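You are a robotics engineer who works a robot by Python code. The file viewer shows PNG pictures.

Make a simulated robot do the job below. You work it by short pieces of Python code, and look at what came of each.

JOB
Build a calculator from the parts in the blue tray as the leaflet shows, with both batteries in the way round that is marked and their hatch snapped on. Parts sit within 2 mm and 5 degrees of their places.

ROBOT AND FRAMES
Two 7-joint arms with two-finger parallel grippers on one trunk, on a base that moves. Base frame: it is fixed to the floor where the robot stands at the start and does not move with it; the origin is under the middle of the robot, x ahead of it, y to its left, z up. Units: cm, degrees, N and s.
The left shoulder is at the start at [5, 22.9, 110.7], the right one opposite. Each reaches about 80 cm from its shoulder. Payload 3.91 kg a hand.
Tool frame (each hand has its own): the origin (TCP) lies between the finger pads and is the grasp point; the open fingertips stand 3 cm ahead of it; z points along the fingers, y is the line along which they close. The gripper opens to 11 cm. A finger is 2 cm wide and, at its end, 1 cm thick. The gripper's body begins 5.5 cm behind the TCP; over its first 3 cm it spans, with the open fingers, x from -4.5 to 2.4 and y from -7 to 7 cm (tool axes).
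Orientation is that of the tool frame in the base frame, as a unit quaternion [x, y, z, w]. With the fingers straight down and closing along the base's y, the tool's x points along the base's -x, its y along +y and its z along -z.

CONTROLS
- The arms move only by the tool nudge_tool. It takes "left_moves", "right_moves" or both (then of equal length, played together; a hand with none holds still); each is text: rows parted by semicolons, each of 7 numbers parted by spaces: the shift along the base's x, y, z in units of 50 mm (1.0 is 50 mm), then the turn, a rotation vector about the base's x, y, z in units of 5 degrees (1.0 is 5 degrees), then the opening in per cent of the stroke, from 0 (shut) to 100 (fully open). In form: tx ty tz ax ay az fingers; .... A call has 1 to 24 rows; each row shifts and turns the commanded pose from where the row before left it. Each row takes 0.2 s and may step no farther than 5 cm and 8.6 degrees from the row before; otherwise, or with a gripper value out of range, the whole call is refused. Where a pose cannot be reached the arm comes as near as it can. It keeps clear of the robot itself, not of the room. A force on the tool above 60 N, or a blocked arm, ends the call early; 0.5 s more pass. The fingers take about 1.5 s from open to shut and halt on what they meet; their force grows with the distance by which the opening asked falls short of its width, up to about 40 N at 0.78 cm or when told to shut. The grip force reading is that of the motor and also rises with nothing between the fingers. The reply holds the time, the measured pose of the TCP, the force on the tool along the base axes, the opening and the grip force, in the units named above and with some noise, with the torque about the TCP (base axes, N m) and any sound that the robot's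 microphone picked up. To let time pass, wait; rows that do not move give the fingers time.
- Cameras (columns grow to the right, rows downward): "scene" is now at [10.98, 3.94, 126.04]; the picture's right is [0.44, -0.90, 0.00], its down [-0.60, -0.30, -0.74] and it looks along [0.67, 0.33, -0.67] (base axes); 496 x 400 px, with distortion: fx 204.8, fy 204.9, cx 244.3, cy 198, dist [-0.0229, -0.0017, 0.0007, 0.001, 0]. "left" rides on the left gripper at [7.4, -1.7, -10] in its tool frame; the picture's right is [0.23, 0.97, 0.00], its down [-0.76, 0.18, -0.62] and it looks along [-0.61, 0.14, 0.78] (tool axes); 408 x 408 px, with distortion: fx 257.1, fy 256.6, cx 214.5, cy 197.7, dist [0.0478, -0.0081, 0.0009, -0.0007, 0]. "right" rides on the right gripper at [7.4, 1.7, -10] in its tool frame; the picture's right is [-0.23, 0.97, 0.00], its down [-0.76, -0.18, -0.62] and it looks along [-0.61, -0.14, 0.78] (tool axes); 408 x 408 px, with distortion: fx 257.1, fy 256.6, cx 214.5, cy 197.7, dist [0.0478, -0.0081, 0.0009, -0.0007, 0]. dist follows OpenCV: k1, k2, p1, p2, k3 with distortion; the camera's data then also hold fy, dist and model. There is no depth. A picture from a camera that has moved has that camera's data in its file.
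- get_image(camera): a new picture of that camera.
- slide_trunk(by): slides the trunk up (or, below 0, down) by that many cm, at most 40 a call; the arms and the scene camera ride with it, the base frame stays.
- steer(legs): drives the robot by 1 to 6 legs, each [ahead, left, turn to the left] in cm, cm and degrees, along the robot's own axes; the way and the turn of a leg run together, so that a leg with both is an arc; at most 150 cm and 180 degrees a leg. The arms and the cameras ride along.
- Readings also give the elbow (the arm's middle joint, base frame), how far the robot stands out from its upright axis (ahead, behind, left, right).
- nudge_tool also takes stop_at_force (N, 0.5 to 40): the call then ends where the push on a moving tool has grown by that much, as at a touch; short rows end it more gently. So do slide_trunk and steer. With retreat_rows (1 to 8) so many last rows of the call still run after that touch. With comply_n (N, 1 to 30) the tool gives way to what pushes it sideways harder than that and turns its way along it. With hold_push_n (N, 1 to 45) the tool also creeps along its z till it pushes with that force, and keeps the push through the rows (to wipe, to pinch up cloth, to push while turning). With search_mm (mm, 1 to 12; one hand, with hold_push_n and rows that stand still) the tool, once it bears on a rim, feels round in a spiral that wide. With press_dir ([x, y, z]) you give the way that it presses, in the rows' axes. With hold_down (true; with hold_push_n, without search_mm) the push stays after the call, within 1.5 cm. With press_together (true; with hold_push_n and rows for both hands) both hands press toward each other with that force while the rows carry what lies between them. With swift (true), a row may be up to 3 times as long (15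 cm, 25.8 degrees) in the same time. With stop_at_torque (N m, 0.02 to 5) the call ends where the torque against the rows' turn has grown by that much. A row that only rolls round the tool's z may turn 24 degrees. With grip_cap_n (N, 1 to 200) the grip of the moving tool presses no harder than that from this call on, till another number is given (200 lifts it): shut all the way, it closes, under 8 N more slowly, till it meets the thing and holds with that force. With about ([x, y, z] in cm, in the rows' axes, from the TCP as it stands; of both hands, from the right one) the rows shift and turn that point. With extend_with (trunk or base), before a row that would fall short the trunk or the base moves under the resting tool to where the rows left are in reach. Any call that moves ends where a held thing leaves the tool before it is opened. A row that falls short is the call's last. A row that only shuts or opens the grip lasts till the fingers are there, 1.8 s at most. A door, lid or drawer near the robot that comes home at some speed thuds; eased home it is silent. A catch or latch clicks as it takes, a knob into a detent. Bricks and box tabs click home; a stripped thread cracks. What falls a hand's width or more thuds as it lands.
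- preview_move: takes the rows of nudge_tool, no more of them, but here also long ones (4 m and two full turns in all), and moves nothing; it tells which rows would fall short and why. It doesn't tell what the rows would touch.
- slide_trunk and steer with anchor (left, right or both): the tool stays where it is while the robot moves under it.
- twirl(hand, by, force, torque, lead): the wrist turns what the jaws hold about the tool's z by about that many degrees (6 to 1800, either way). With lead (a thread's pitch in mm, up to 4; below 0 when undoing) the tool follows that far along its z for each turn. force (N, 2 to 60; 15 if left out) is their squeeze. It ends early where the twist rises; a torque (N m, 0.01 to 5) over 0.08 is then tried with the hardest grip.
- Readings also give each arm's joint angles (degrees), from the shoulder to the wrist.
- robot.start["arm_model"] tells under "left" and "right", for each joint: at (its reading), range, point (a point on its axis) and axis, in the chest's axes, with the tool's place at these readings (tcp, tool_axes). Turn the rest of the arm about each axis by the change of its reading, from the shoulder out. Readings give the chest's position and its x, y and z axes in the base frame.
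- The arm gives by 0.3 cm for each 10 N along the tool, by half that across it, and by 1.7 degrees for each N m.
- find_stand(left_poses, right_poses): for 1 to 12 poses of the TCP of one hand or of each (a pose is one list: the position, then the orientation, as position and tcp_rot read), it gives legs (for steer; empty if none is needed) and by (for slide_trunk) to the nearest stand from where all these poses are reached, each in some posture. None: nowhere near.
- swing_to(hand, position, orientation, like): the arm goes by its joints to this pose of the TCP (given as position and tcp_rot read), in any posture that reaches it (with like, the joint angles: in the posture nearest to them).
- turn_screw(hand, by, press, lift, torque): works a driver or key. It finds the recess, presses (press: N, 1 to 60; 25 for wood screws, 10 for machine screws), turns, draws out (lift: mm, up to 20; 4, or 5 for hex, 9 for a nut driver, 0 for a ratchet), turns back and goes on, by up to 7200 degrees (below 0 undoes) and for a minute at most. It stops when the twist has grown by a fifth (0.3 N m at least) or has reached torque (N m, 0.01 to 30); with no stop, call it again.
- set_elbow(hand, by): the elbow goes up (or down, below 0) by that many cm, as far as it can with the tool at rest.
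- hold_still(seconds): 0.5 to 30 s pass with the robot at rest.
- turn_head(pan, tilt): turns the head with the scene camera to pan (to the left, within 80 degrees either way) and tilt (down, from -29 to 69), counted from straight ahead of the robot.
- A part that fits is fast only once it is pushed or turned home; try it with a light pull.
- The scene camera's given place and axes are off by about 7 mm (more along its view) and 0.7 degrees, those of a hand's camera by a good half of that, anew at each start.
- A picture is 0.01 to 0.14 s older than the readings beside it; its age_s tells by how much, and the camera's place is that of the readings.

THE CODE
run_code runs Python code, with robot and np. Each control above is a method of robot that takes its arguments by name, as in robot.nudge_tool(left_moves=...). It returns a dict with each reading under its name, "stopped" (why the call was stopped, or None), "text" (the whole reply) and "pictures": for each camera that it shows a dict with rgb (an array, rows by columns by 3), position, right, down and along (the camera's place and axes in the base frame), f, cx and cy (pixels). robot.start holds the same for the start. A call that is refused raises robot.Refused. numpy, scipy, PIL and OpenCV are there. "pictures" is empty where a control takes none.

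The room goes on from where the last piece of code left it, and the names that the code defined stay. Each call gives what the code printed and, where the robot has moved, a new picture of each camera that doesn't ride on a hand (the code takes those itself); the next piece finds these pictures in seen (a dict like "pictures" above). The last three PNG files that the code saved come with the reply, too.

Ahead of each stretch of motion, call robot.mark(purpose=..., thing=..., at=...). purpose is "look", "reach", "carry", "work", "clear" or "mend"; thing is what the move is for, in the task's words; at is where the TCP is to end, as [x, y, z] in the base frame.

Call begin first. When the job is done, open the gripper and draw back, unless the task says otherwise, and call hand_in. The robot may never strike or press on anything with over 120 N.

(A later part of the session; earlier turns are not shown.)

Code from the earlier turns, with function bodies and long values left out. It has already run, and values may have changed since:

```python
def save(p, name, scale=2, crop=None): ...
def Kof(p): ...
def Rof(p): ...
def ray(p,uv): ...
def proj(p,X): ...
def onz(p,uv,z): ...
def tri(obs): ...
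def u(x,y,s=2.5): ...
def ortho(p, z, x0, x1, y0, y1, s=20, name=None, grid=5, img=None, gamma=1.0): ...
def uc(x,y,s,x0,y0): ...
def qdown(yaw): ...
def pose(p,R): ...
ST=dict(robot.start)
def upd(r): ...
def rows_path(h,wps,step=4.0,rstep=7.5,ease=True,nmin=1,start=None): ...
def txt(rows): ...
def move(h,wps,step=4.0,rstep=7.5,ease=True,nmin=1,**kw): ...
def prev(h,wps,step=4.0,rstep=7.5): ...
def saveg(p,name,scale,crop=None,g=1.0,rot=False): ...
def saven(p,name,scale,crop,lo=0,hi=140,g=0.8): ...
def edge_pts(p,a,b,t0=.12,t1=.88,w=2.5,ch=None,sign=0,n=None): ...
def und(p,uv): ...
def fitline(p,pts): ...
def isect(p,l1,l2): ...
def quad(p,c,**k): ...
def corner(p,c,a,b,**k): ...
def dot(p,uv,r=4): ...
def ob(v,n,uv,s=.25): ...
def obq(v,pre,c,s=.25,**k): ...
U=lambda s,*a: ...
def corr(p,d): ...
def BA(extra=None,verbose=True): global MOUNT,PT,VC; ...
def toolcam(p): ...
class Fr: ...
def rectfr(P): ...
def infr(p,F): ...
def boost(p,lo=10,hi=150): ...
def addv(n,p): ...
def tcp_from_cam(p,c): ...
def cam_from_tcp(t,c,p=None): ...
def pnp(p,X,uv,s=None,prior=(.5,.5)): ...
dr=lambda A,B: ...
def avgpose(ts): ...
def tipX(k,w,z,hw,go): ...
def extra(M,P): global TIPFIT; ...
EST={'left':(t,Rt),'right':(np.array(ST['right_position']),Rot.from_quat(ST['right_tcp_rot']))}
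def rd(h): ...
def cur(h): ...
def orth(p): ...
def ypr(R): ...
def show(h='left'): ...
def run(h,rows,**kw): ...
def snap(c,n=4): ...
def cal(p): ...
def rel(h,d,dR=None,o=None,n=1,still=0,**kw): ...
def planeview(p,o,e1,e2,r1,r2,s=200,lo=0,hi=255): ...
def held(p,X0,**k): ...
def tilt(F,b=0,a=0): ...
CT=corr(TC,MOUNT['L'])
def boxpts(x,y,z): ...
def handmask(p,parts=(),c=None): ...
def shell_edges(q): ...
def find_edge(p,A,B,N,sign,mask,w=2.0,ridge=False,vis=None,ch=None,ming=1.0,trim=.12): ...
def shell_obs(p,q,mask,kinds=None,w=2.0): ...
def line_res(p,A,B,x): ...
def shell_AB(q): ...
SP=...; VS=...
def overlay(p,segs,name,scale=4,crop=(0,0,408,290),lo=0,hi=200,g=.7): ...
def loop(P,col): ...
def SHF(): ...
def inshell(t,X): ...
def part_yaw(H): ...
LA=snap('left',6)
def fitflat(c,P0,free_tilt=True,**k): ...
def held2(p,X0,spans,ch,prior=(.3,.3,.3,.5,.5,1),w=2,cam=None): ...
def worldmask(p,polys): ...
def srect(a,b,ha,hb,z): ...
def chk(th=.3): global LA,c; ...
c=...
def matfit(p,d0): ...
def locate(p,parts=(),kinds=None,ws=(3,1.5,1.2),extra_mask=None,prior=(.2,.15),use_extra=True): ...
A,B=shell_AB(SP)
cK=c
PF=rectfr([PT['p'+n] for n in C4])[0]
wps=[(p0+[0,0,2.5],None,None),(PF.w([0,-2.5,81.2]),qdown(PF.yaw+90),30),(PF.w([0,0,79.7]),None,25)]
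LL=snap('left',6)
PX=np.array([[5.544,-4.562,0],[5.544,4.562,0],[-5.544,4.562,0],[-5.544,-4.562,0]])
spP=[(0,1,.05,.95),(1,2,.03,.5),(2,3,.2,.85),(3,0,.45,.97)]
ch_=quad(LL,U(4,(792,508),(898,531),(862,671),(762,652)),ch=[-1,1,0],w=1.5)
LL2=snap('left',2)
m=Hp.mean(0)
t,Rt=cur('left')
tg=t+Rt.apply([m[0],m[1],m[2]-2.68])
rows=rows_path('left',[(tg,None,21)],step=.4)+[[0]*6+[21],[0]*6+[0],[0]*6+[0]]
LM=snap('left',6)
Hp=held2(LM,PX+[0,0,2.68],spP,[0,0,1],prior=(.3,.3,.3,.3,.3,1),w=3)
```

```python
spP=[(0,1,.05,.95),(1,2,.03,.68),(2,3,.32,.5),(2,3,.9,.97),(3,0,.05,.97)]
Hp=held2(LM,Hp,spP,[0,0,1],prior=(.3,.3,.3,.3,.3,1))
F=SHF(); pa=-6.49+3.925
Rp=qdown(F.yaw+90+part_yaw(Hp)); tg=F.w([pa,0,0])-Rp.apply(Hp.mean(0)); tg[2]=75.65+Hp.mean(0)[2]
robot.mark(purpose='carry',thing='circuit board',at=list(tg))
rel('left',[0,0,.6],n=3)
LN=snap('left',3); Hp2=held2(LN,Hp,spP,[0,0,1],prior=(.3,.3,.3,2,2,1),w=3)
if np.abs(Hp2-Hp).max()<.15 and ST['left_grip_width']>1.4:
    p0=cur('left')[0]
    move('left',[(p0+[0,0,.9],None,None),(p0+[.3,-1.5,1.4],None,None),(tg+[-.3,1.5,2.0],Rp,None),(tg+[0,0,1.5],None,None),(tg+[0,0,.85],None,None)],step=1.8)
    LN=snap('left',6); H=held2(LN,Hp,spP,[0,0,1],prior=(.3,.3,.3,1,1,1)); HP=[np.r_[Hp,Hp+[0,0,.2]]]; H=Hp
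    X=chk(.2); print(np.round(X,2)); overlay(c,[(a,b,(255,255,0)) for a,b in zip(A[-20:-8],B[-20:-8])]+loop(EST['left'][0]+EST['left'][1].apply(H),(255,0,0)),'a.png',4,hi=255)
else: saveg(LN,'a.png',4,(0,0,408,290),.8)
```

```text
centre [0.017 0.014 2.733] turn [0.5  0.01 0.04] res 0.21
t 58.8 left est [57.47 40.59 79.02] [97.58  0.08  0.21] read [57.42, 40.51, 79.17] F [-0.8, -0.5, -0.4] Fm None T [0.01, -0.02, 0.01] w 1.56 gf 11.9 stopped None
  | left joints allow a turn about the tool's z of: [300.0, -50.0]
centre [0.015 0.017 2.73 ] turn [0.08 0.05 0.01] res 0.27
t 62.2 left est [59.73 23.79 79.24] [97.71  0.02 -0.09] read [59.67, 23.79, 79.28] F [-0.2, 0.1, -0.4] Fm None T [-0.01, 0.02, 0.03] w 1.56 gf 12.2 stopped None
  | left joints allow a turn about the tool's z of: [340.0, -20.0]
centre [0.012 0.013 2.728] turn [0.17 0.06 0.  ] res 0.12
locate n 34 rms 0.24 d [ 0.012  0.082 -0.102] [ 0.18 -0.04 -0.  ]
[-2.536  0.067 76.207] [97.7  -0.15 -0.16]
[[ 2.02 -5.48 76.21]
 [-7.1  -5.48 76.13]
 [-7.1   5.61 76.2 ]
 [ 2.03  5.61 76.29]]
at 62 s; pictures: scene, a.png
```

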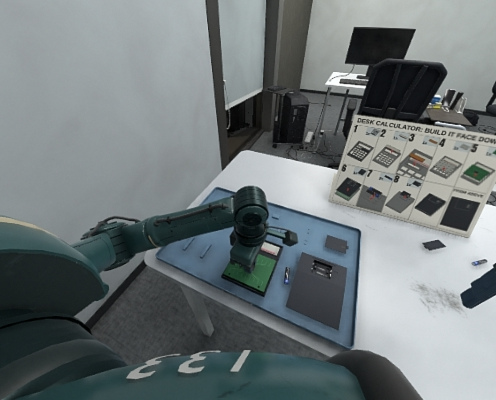

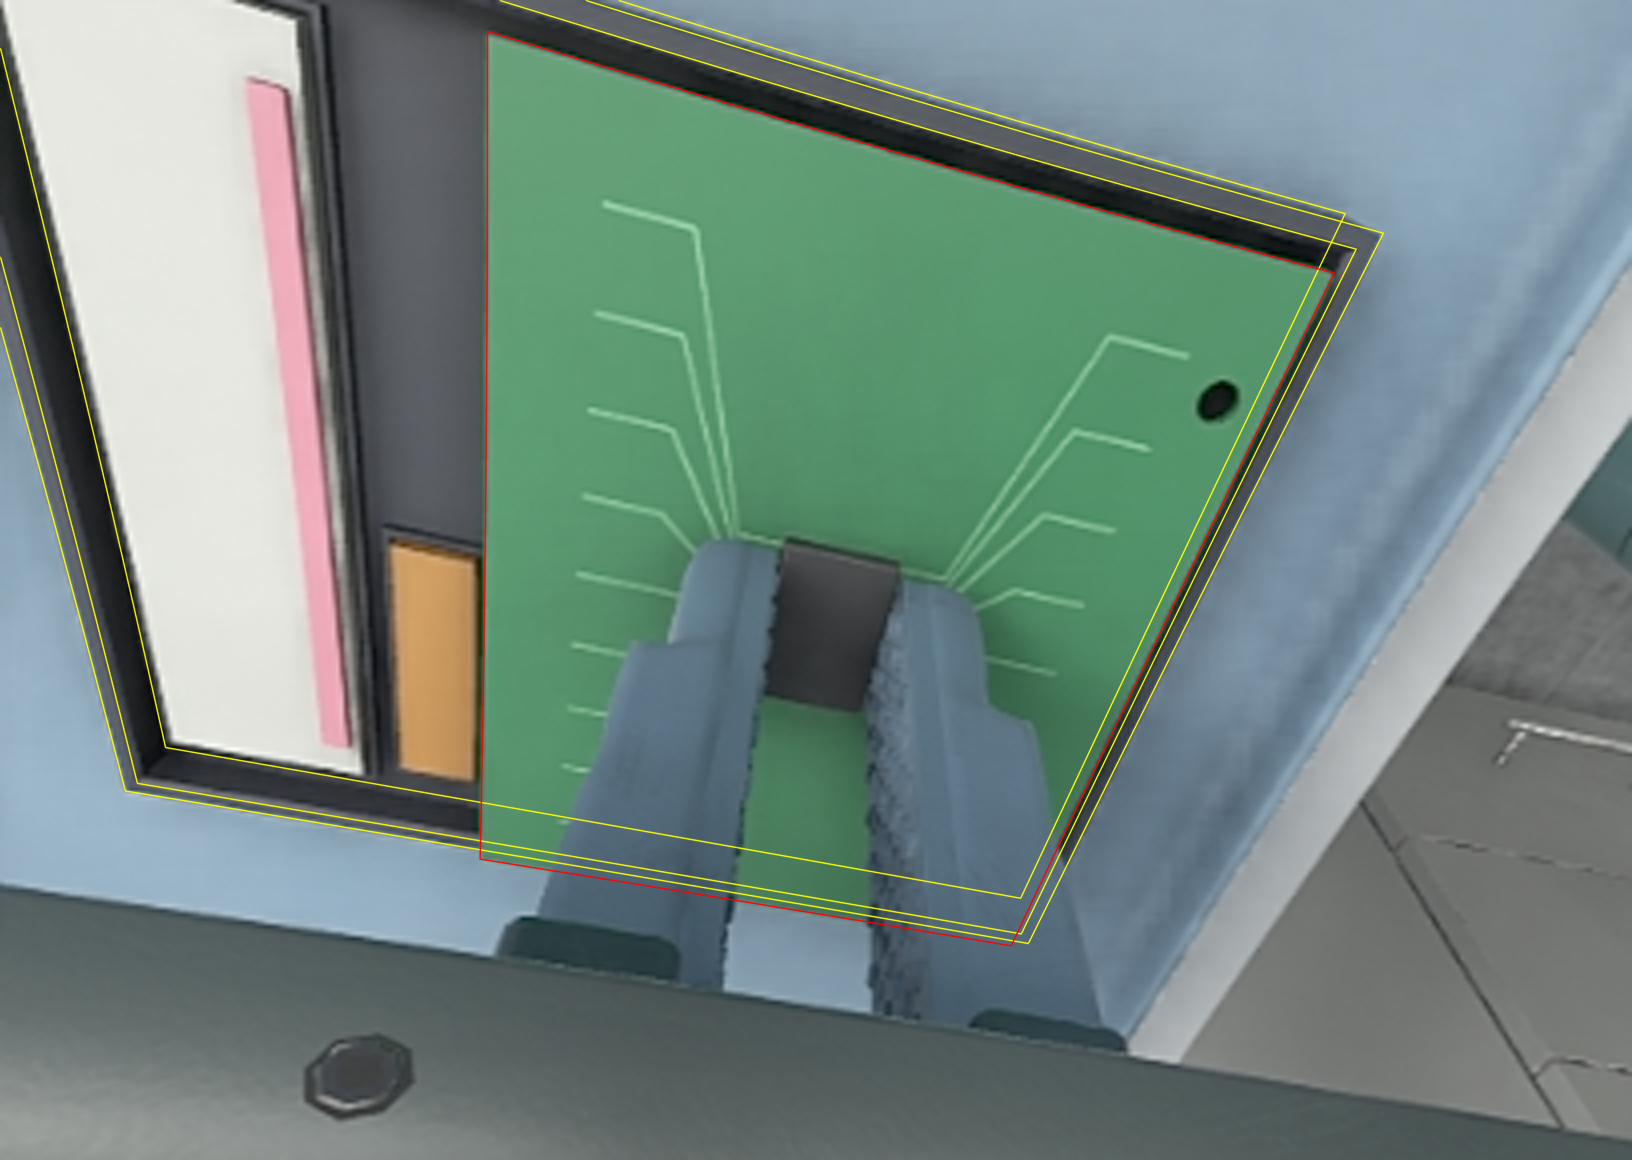

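```python
cN=c
m=X.mean(0)
rel('left',F.R.apply([-2.59-m[0],-.01-m[1],75.92-m[2]]),n=3,still=2,stop_at_force=2.5)
X=chk(.2); print(np.round(X,2))
def circ(c0,r,n=16): return np.array(c0)+r*np.c_[np.cos(np.arange(n)*2*np.pi/n),np.sin(np.arange(n)*2*np.pi/n),np.zeros(n)]
print('hole',F.l(onz(c,dot(LA,u(1217,400,4),9),X[:2,2].mean()+.18)))
overlay(c,[],'a.png',20,(285,80,325,120),hi=130)
segs=sum([loop(circ(F.w([-6.5,b,z]),.2),col) for b in(-4,4) for z,col in((75.24,(255,0,0)),(75.83,(255,255,0)))],[])
segs+=loop(srect(0,0,SP['A']-SP['tw'],SP['B']-SP['tw'],SP['zf']),(255,0,0))+loop(srect(0,0,SP['A']-SP['tw'],SP['B']-SP['tw'],SP['zr']),(255,255,0))+loop(srect(0,0,SP['A'],SP['B'],SP['zr']),(255,255,0))
overlay(cK,segs,'b.png',14,(290,70,365,140),hi=130)
overlay(VS['L3'],segs,'c.png',10,(20,15,100,145),hi=130)
```

```text
t 63.7 left est [59.71 23.78 78.86] [97.69 -0.07 -0.17] read [59.68, 23.79, 78.8] F [-0.8, -0.2, -0.6] Fm [0.09, -0.22, -0.11] T [0.04, -0.02, -0.01] w 1.56 gf 12.4 stopped None
  | left joints allow a turn about the tool's z of: [340.0, -20.0]
locate n 32 rms 0.28 d [-0.063 -0.01  -0.055] [ 0.08 -0.05  0.04]
[-2.638 -0.019 75.87 ] [97.73 -0.14 -0.24]
[[ 1.93 -5.56 75.88]
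 [-7.2  -5.56 75.78]
 [-7.2   5.52 75.86]
 [ 1.92  5.53 75.96]]
hole [-6.58440821 -4.00650662 76.01156309]
at 64 s; pictures: scene, a.png, b.png, c.png
```

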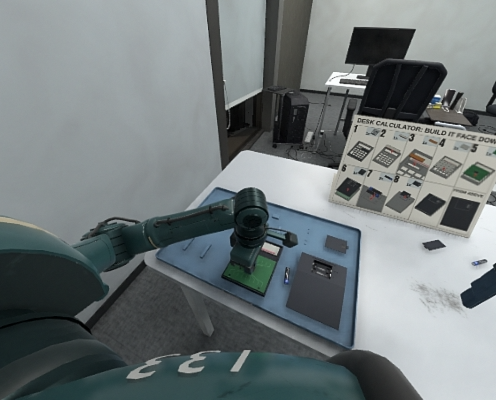

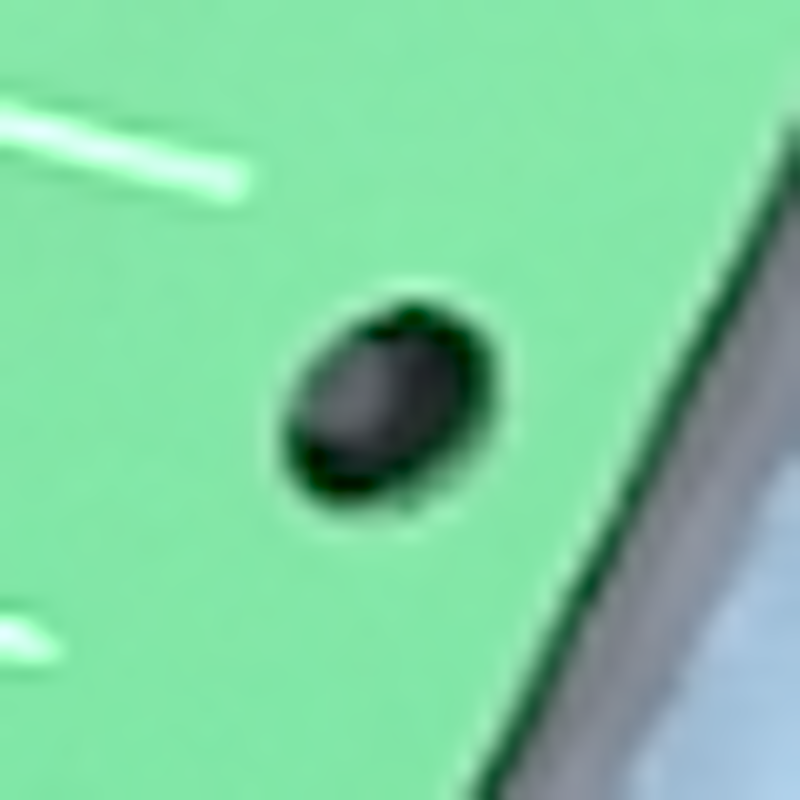

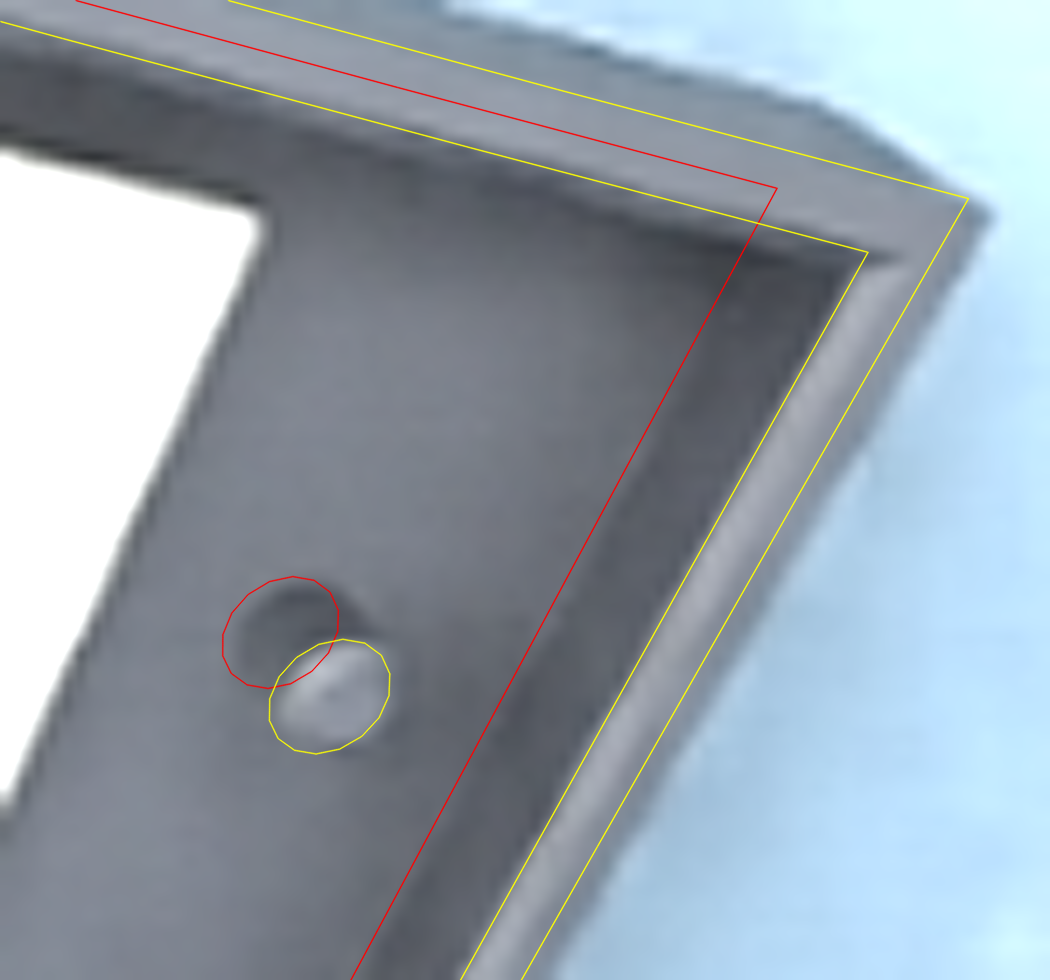

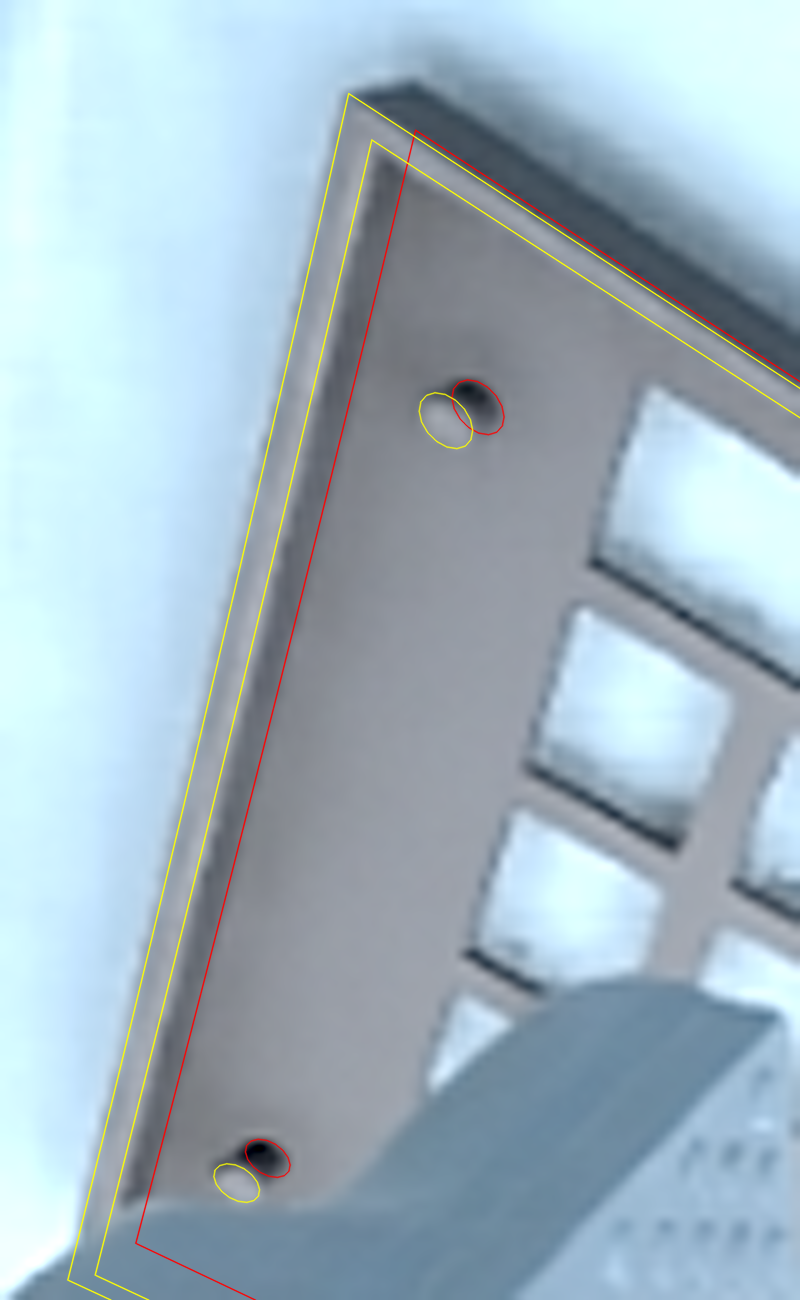

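```python
rel('left',F.R.apply([.01,0,-.56]),n=7,stop_at_force=2.5)
LO=snap('left',6); H=held2(LO,Hp,spP,[0,1,0],prior=(.3,.3,.3,1,1,1)); X=chk(0); print(np.round(X,2))
overlay(c,[],'a.png',4,hi=255); overlay(c,[],'b.png',12,(280,50,355,120),hi=150)
```

```text
t 66.1 left est [59.66 23.76 78.27] [97.69 -0.03 -0.25] read [59.66, 23.78, 78.31] F [0.0, -0.9, -1.0] Fm None T [0.02, 0.0, 0.01] w 1.56 gf 11.5 stopped None
  | left joints allow a turn about the tool's z of: [340.0, -30.0]
centre [-0.005  0.01   2.729] turn [0.02 0.09 0.02] res 0.11
locate n 37 rms 0.5 d [-0.025 -0.008  0.058] [-0.08 -0.04 -0.08]
[-2.647 -0.024 75.596] [97.61  0.05 -0.28]
[[ 1.9  -5.58 75.64]
 [-7.22 -5.56 75.53]
 [-7.2   5.53 75.55]
 [ 1.93  5.51 75.66]]
at 66 s; pictures: scene, a.png, b.png
```

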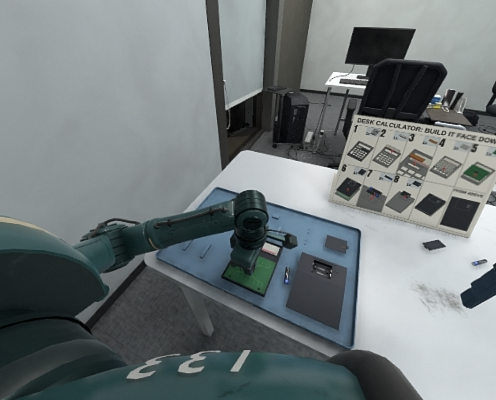

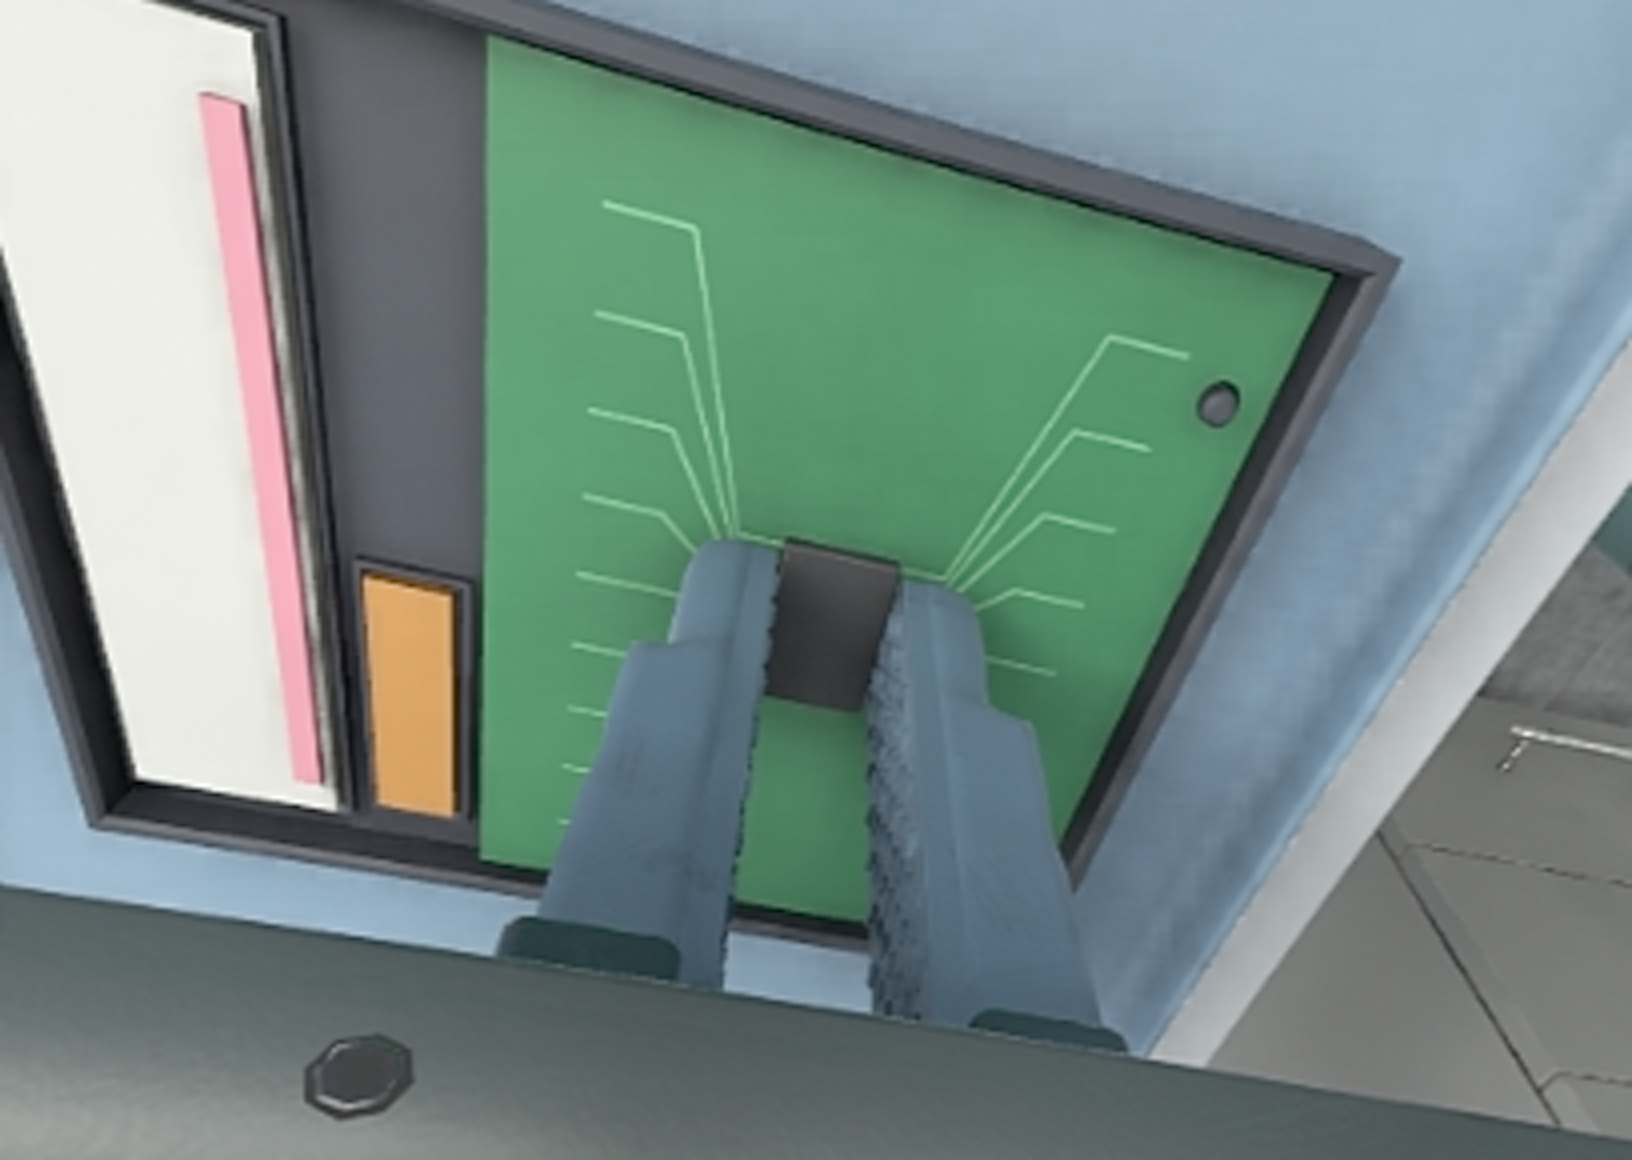

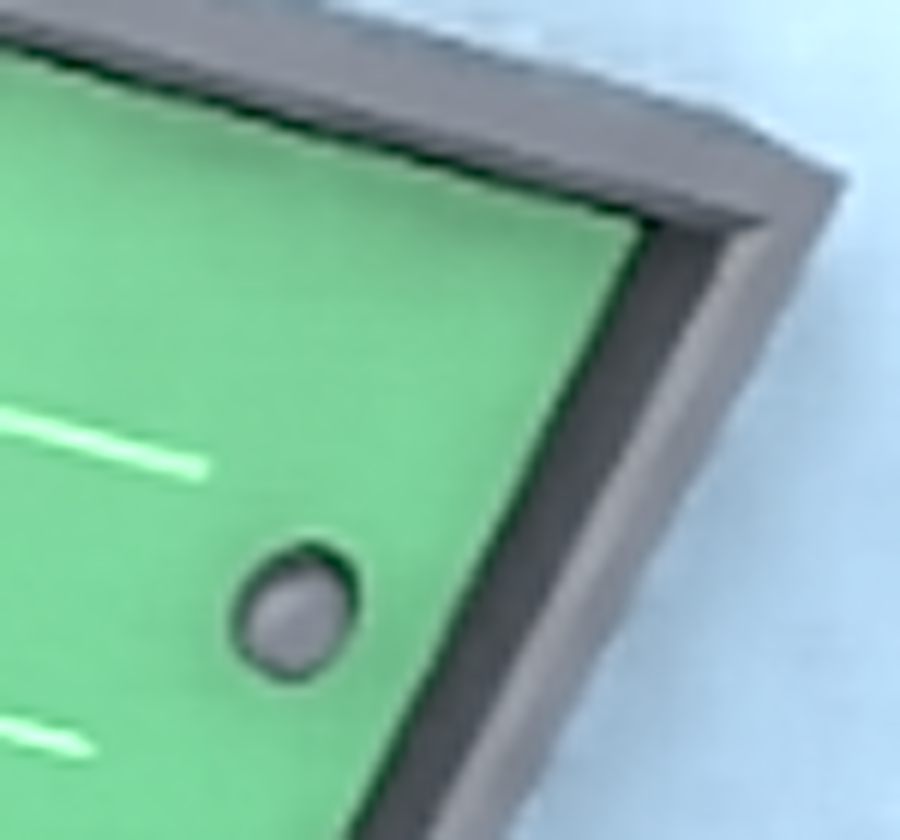

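```python
robot.mark(purpose='work',thing='circuit board',at=list(cur('left')[0]-[0,0,.1]))
rel('left',[0,0,-.35],n=6,stop_at_force=3)
LO=snap('left',6); H=held2(LO,Hp,spP,[0,1,0],prior=(.3,.3,.3,1,1,1)); X=chk(0); print(np.round(X,2))
robot.mark(purpose='clear',thing='circuit board',at=list(cur('left')[0]+[0,0,3]))
rel('left',[0,0,0],o=19)
LO=snap('left',6); H=held2(LO,Hp,spP,[0,1,0],prior=(.3,.3,.3,1,1,1)); X=chk(0); print(np.round(X,2)); cO=c
overlay(c,[],'a.png',4,hi=255)
S3=snap('scene',8); ortho(boost(cal(S3),10,200),76.3,52,86,-3,20,40,'b.png',grid=2);
```

```text
t 67.7 left est [59.67 23.74 78.26] [97.63  0.12 -0.27] read [59.66, 23.77, 78.26] F [-0.2, -0.3, 1.0] Fm None T [0.01, -0.02, 0.0] w 1.56 gf 11.8 stopped stopped in row 6 (left hand): the force on the tool changed by as much as was asked; the commanded pose now lies on the row's line, as far along as the tool got
  | left joints allow a turn about the tool's z of: [340.0, -30.0]
  | stopped in row 6 (left hand): the force on the tool changed by as much as was asked; the commanded pose now lies on the row's line, as far along as the tool got
centre [-0.008  0.014  2.724] turn [-0.35  0.09  0.03] res 0.12
locate n 35 rms 0.4 d [-0.035  0.012  0.03 ] [-0.01 -0.03 -0.01]
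[-2.653 -0.027 75.561] [97.63  0.13 -0.3 ]
[[ 1.9  -5.58 75.58]
 [-7.23 -5.56 75.53]
 [-7.2   5.53 75.54]
 [ 1.92  5.51 75.59]]
t 68.3 left est [59.65 23.74 78.27] [97.63  0.13 -0.29] read [59.67, 23.74, 78.23] F [-0.5, 0.0, -0.2] Fm [0.17, 0.1, 0.23] T [0.01, 0.0, -0.01] w 2.15 gf 0.1 stopped None
  | left joints allow a turn about the tool's z of: [340.0, -30.0]
centre [-0.008  0.017  2.689] turn [-0.12  0.09  0.05] res 0.14
locate n 42 rms 0.51 d [ 0.001  0.003 -0.022] [0.16 0.01 0.08]
[-2.641 -0.031 75.556] [97.71 -0.03 -0.3 ]
[[ 1.91 -5.58 75.58]
 [-7.21 -5.57 75.49]
 [-7.2   5.52 75.53]
 [ 1.93  5.51 75.62]]
at 68 s; pictures: scene, a.png, b.png
```

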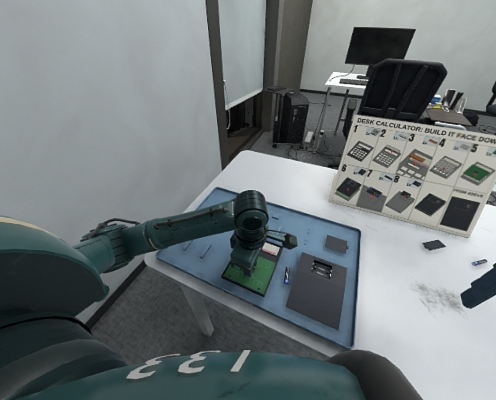

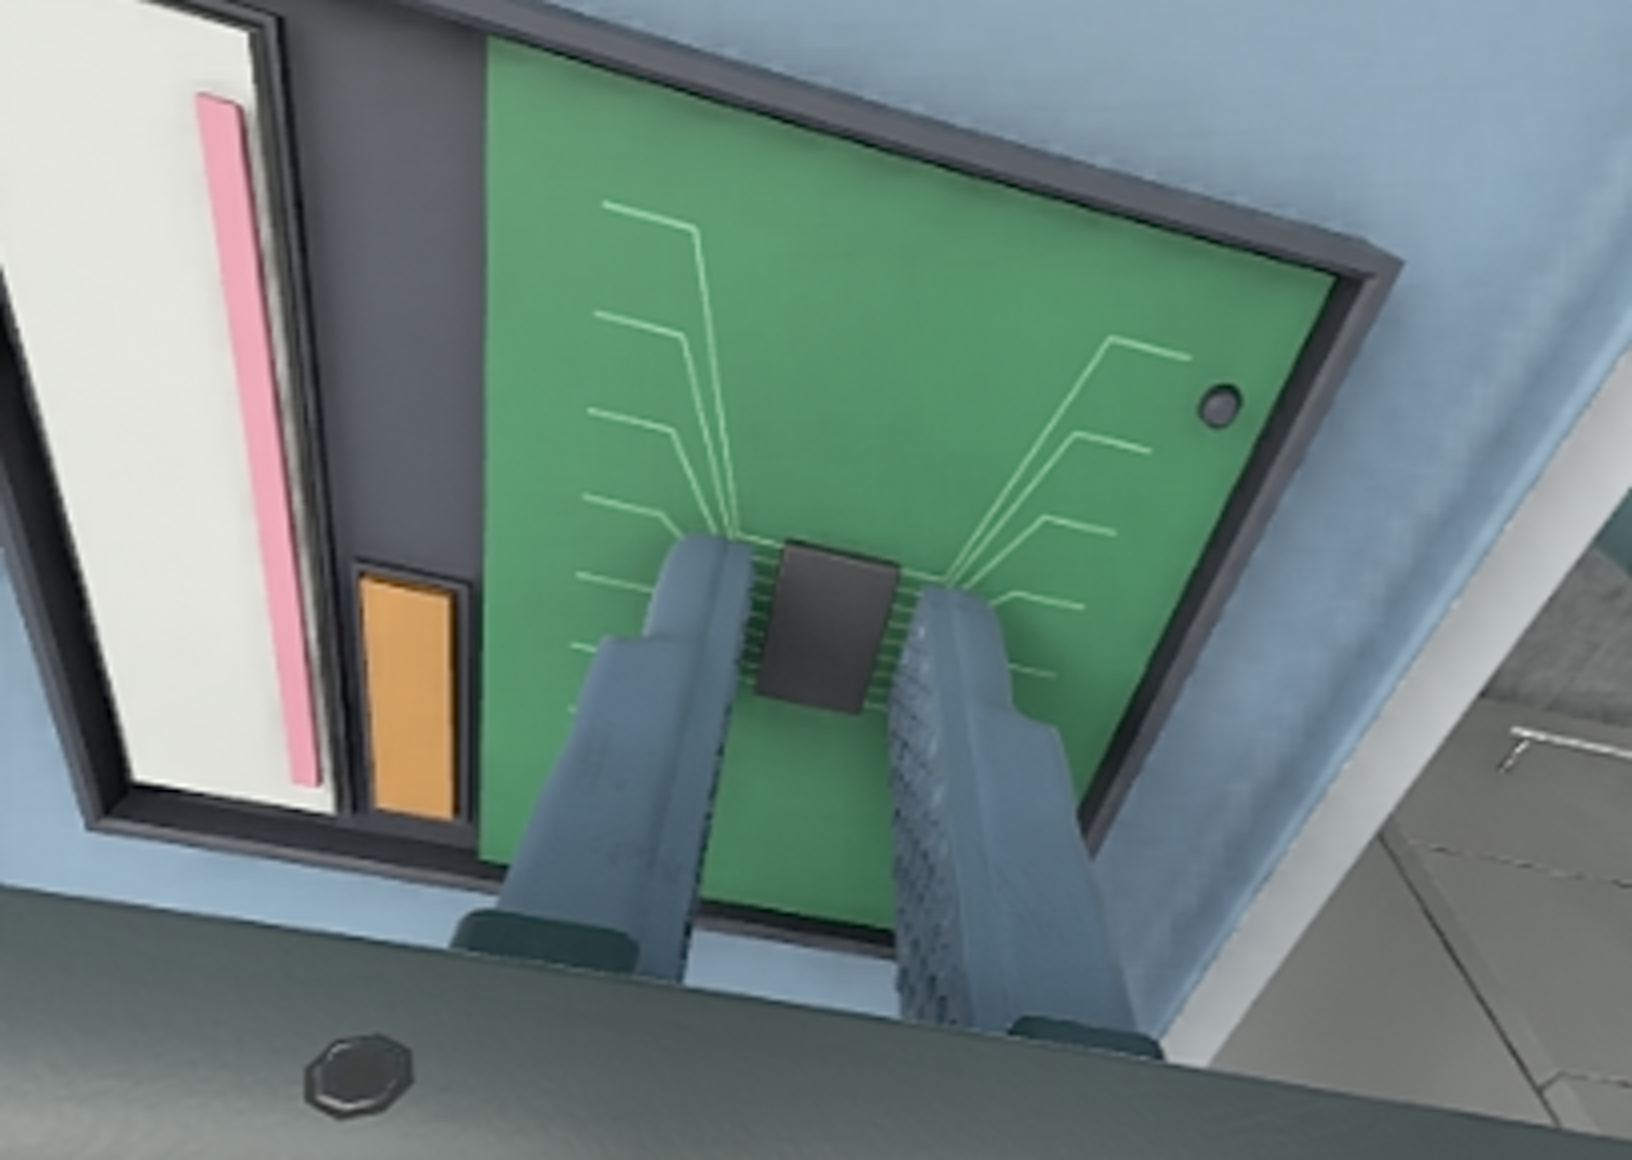

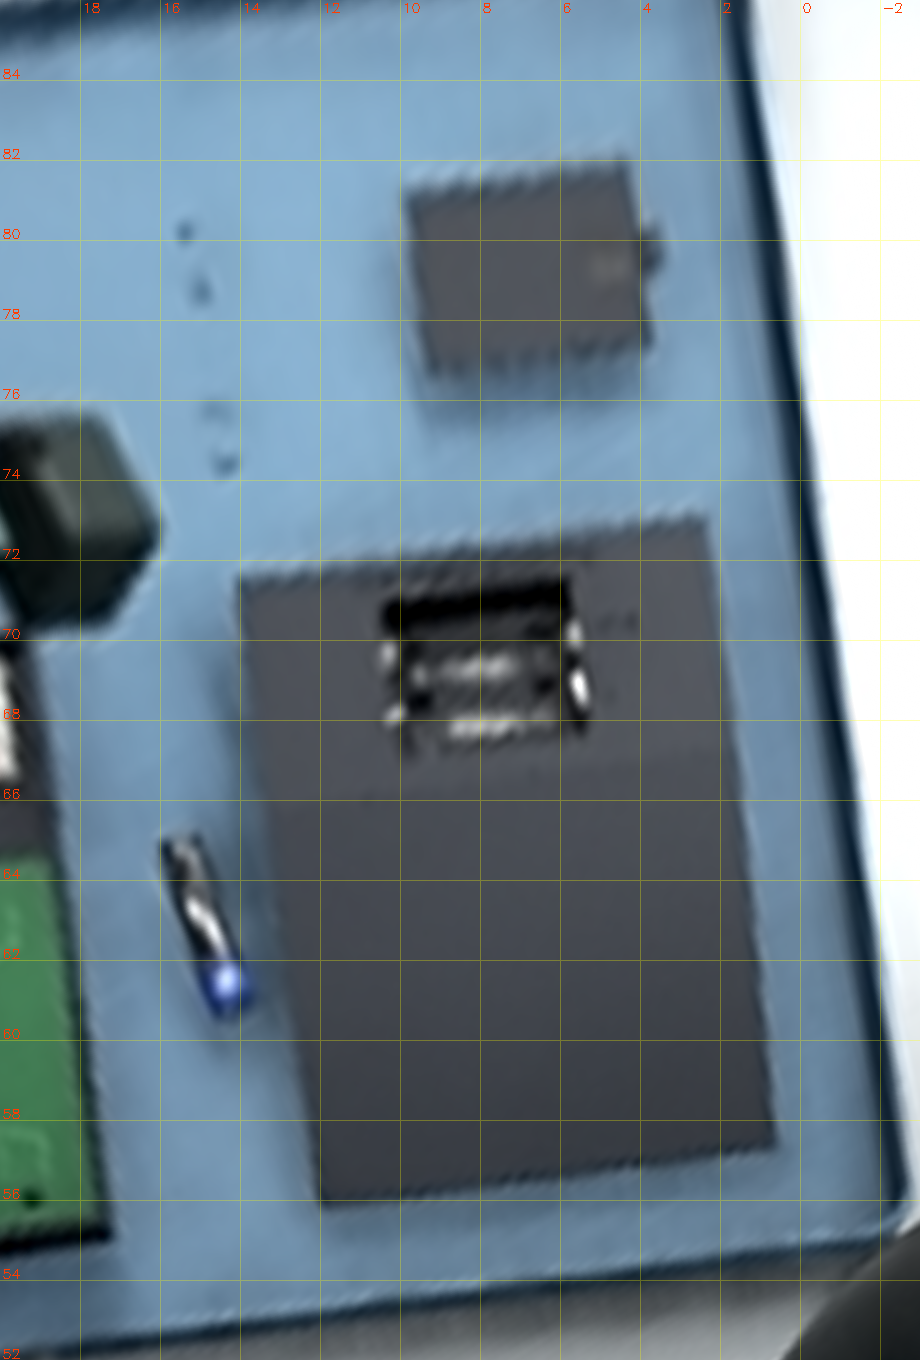

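```python
print(tri([(VS['L8'],u(131,298,4)),(VS['L4'],uc(1078,1497,12,50,100)),(VS['L3'],u(583,940,4))]))
print(tri([(VS['L8'],u(177,275,4)),(VS['L4'],uc(1113,1383,12,50,100)),(VS['L3'],u(590,908,4))]))
cS=cal(S3)
for z in(76.5,77): print([np.round(onz(cS,proj(cS,[x,y,76.3]),z),2) for x,y in[(71.65,14.1),(73.2,2.35),(71.1,10.5),(71.65,5.8)]])
rect=[uc(x,y,10,325,110) for x,y in[(297,47),(1440,1275),(40,912)]]
saveg(S3,'a.png',16,(392,140,470,185),1.0)
```

```text
(array([71.26103632, 14.1111085 , 76.44771399]), [array([-0.5,  0.5]), array([-0.1, -0.3]), array([-0.1, -0.1])])
(array([71.22633862, 14.07128314, 74.99806545]), [array([-0.5,  0. ]), array([-0.1, -0.4]), array([0.1, 0.1])])
[array([71.51, 14.08, 76.5 ]), array([73.05,  2.38, 76.5 ]), array([70.96, 10.5 , 76.5 ]), array([71.51,  5.82, 76.5 ])]
[array([71.14, 14.04, 77.  ]), array([72.67,  2.46, 77.  ]), array([70.6 , 10.49, 77.  ]), array([71.14,  5.86, 77.  ])]
at 68 s; pictures: a.png
```

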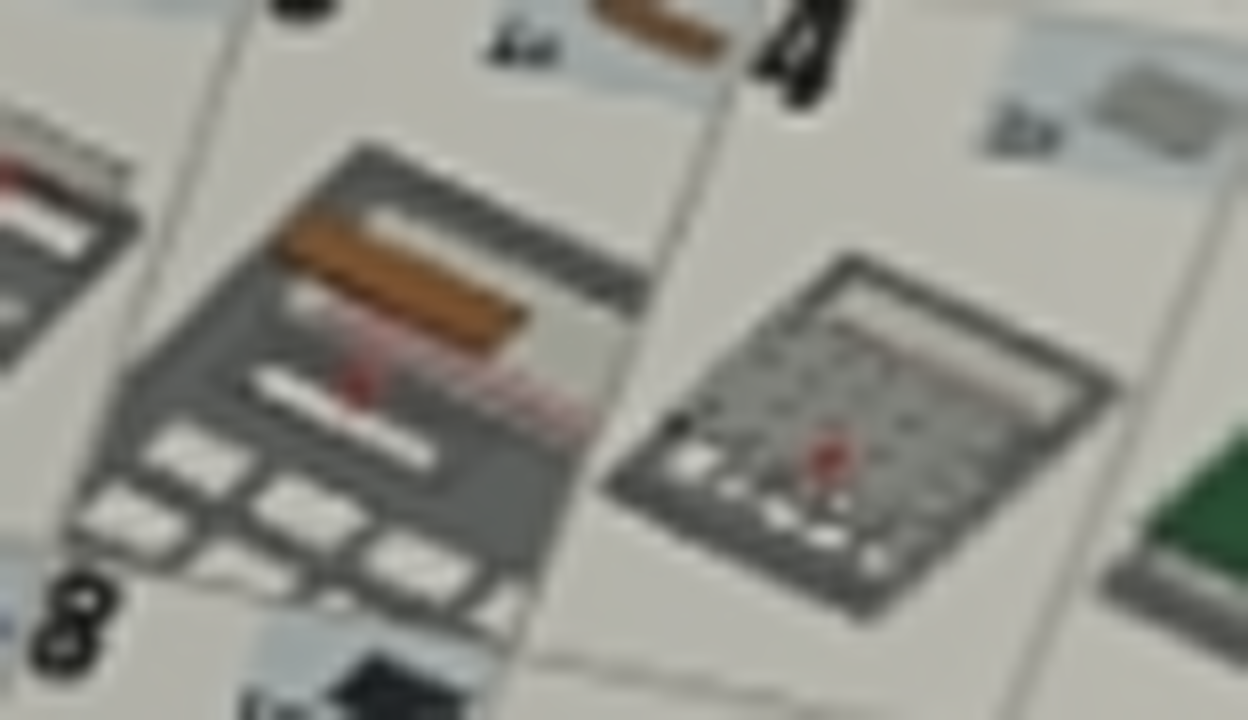

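```python
CF=Fr(64.5,7.24,7.65)
p0=cur('left')[0]; Rq=qdown(97.65)
w1=[(p0+[0,0,2.5],None,None),(CF.w([4.2,1.0,83]),Rq,65)]
prev('left',w1+[(CF.w([7.15,0,80.3]),None,30),(CF.w([7.15,0,78.2]),None,30)])
```

```text
every row is in reach
at 68 s; pictures: scene
```

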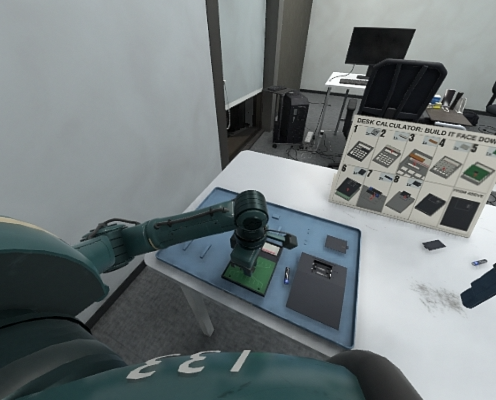

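```python
robot.mark(purpose='reach',thing='back cover',at=list(CF.w([7.15,0,78.2])))
move('left',[(p0+[0,0,2.2],None,None),(CF.w([5.2,3.6,81.3]),Rq,28)],step=2.5,grip_cap_n=200)
LP=snap('left',8); saveg(LP,'a.png',4,(0,0,408,290),.7)
```

```text
t 70.5 left est [69.18 11.44 81.28] [97.62 -0.03  0.05] read [69.19, 11.4, 81.15] F [0.3, -1.3, 0.4] Fm None T [0.01, -0.03, 0.02] w 3.0 gf 0.1 stopped None
  | left joints allow a turn about the tool's z of: [330.0, -20.0]
at 71 s; pictures: scene, a.png
```

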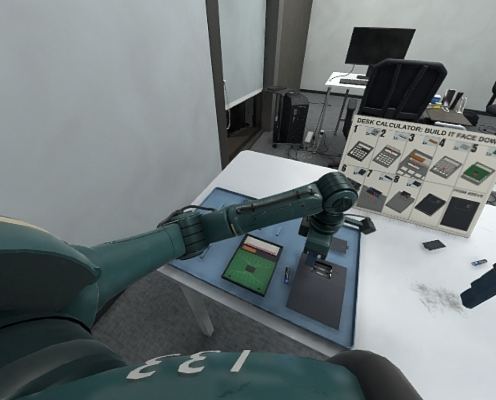

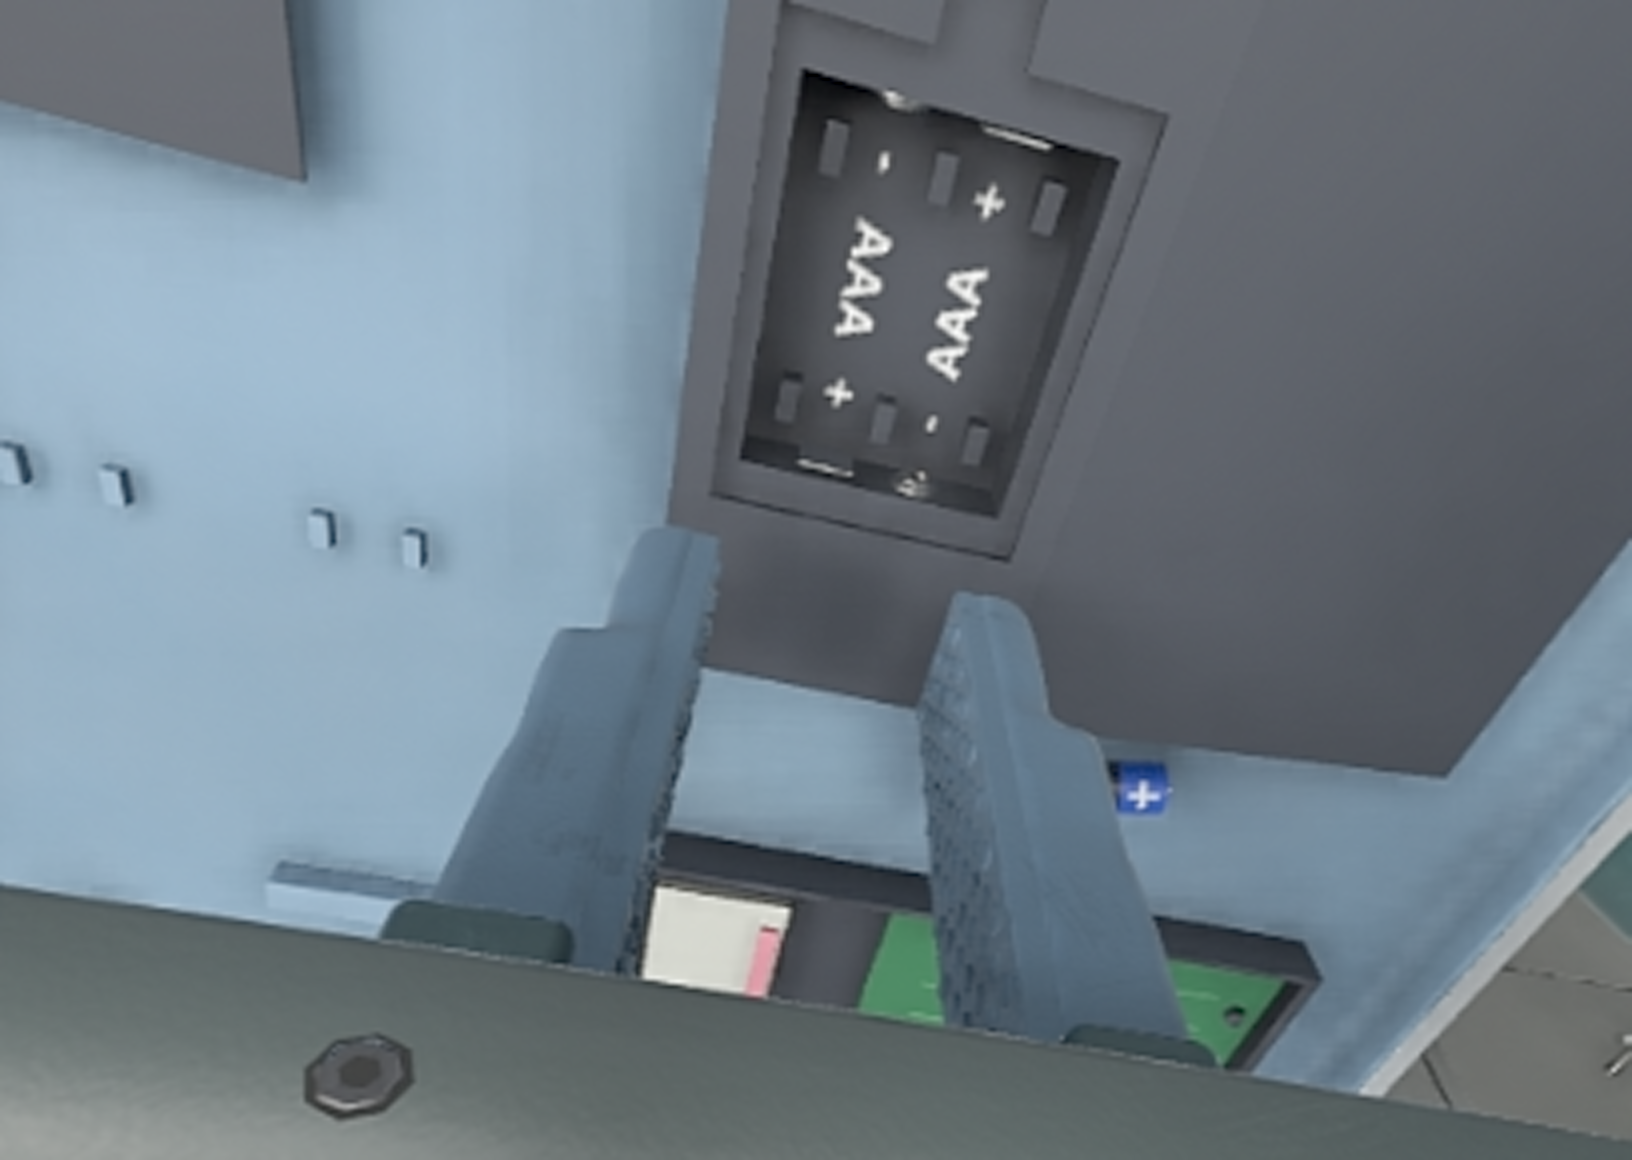

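```python
cP=cal(LP)
print(np.round(CF.l(onz(cP,U(4,(803,70),(740,460),(997,518),(1120,160)),76.3)),2))
print(np.round(CF.l(onz(cP,U(4,(726,5),(668,520),(705,668),(915,710)),76.45)),2))
e=CF.l(onz(cP,U(4,(726,5),(668,520)),76.45))[:,0].mean(); w=CF.l(onz(cP,U(4,(803,70),(740,460)),76.3)); ga=(e+w[:,0].mean())/2; gb=w[:,1].mean(); print(ga,gb)
move('left',[(CF.w([ga,gb,80.1]),Rq,22)],step=1.5)
LQ=snap('left',8); saveg(LQ,'a.png',4,(0,0,408,290),.7); cQ=cal(LQ)
ortho(boost(infr(cP,CF),10,170),76.3,1.5,8.5,-4,4,150,'b.png',grid=1);
```

```text
[[ 6.76 -2.3  76.3 ]
 [ 6.76  2.42 76.3 ]
 [ 2.82  2.4  76.3 ]
 [ 2.8  -2.32 76.3 ]]
[[ 7.71 -2.68 76.45]
 [ 7.66  3.52 76.45]
 [ 6.76  5.97 76.45]
 [ 3.14  5.97 76.45]]
7.22301613289798 0.06192355918030312
t 71.8 left est [71.67  8.27 80.09] [97.61 -0.06  0.09] read [71.71, 8.29, 80.15] F [-0.6, 0.6, -0.7] Fm None T [-0.01, 0.02, -0.02] w 2.39 gf 0.1 stopped None
  | left joints allow a turn about the tool's z of: [330.0, -40.0]
at 72 s; pictures: scene, a.png, b.png
```

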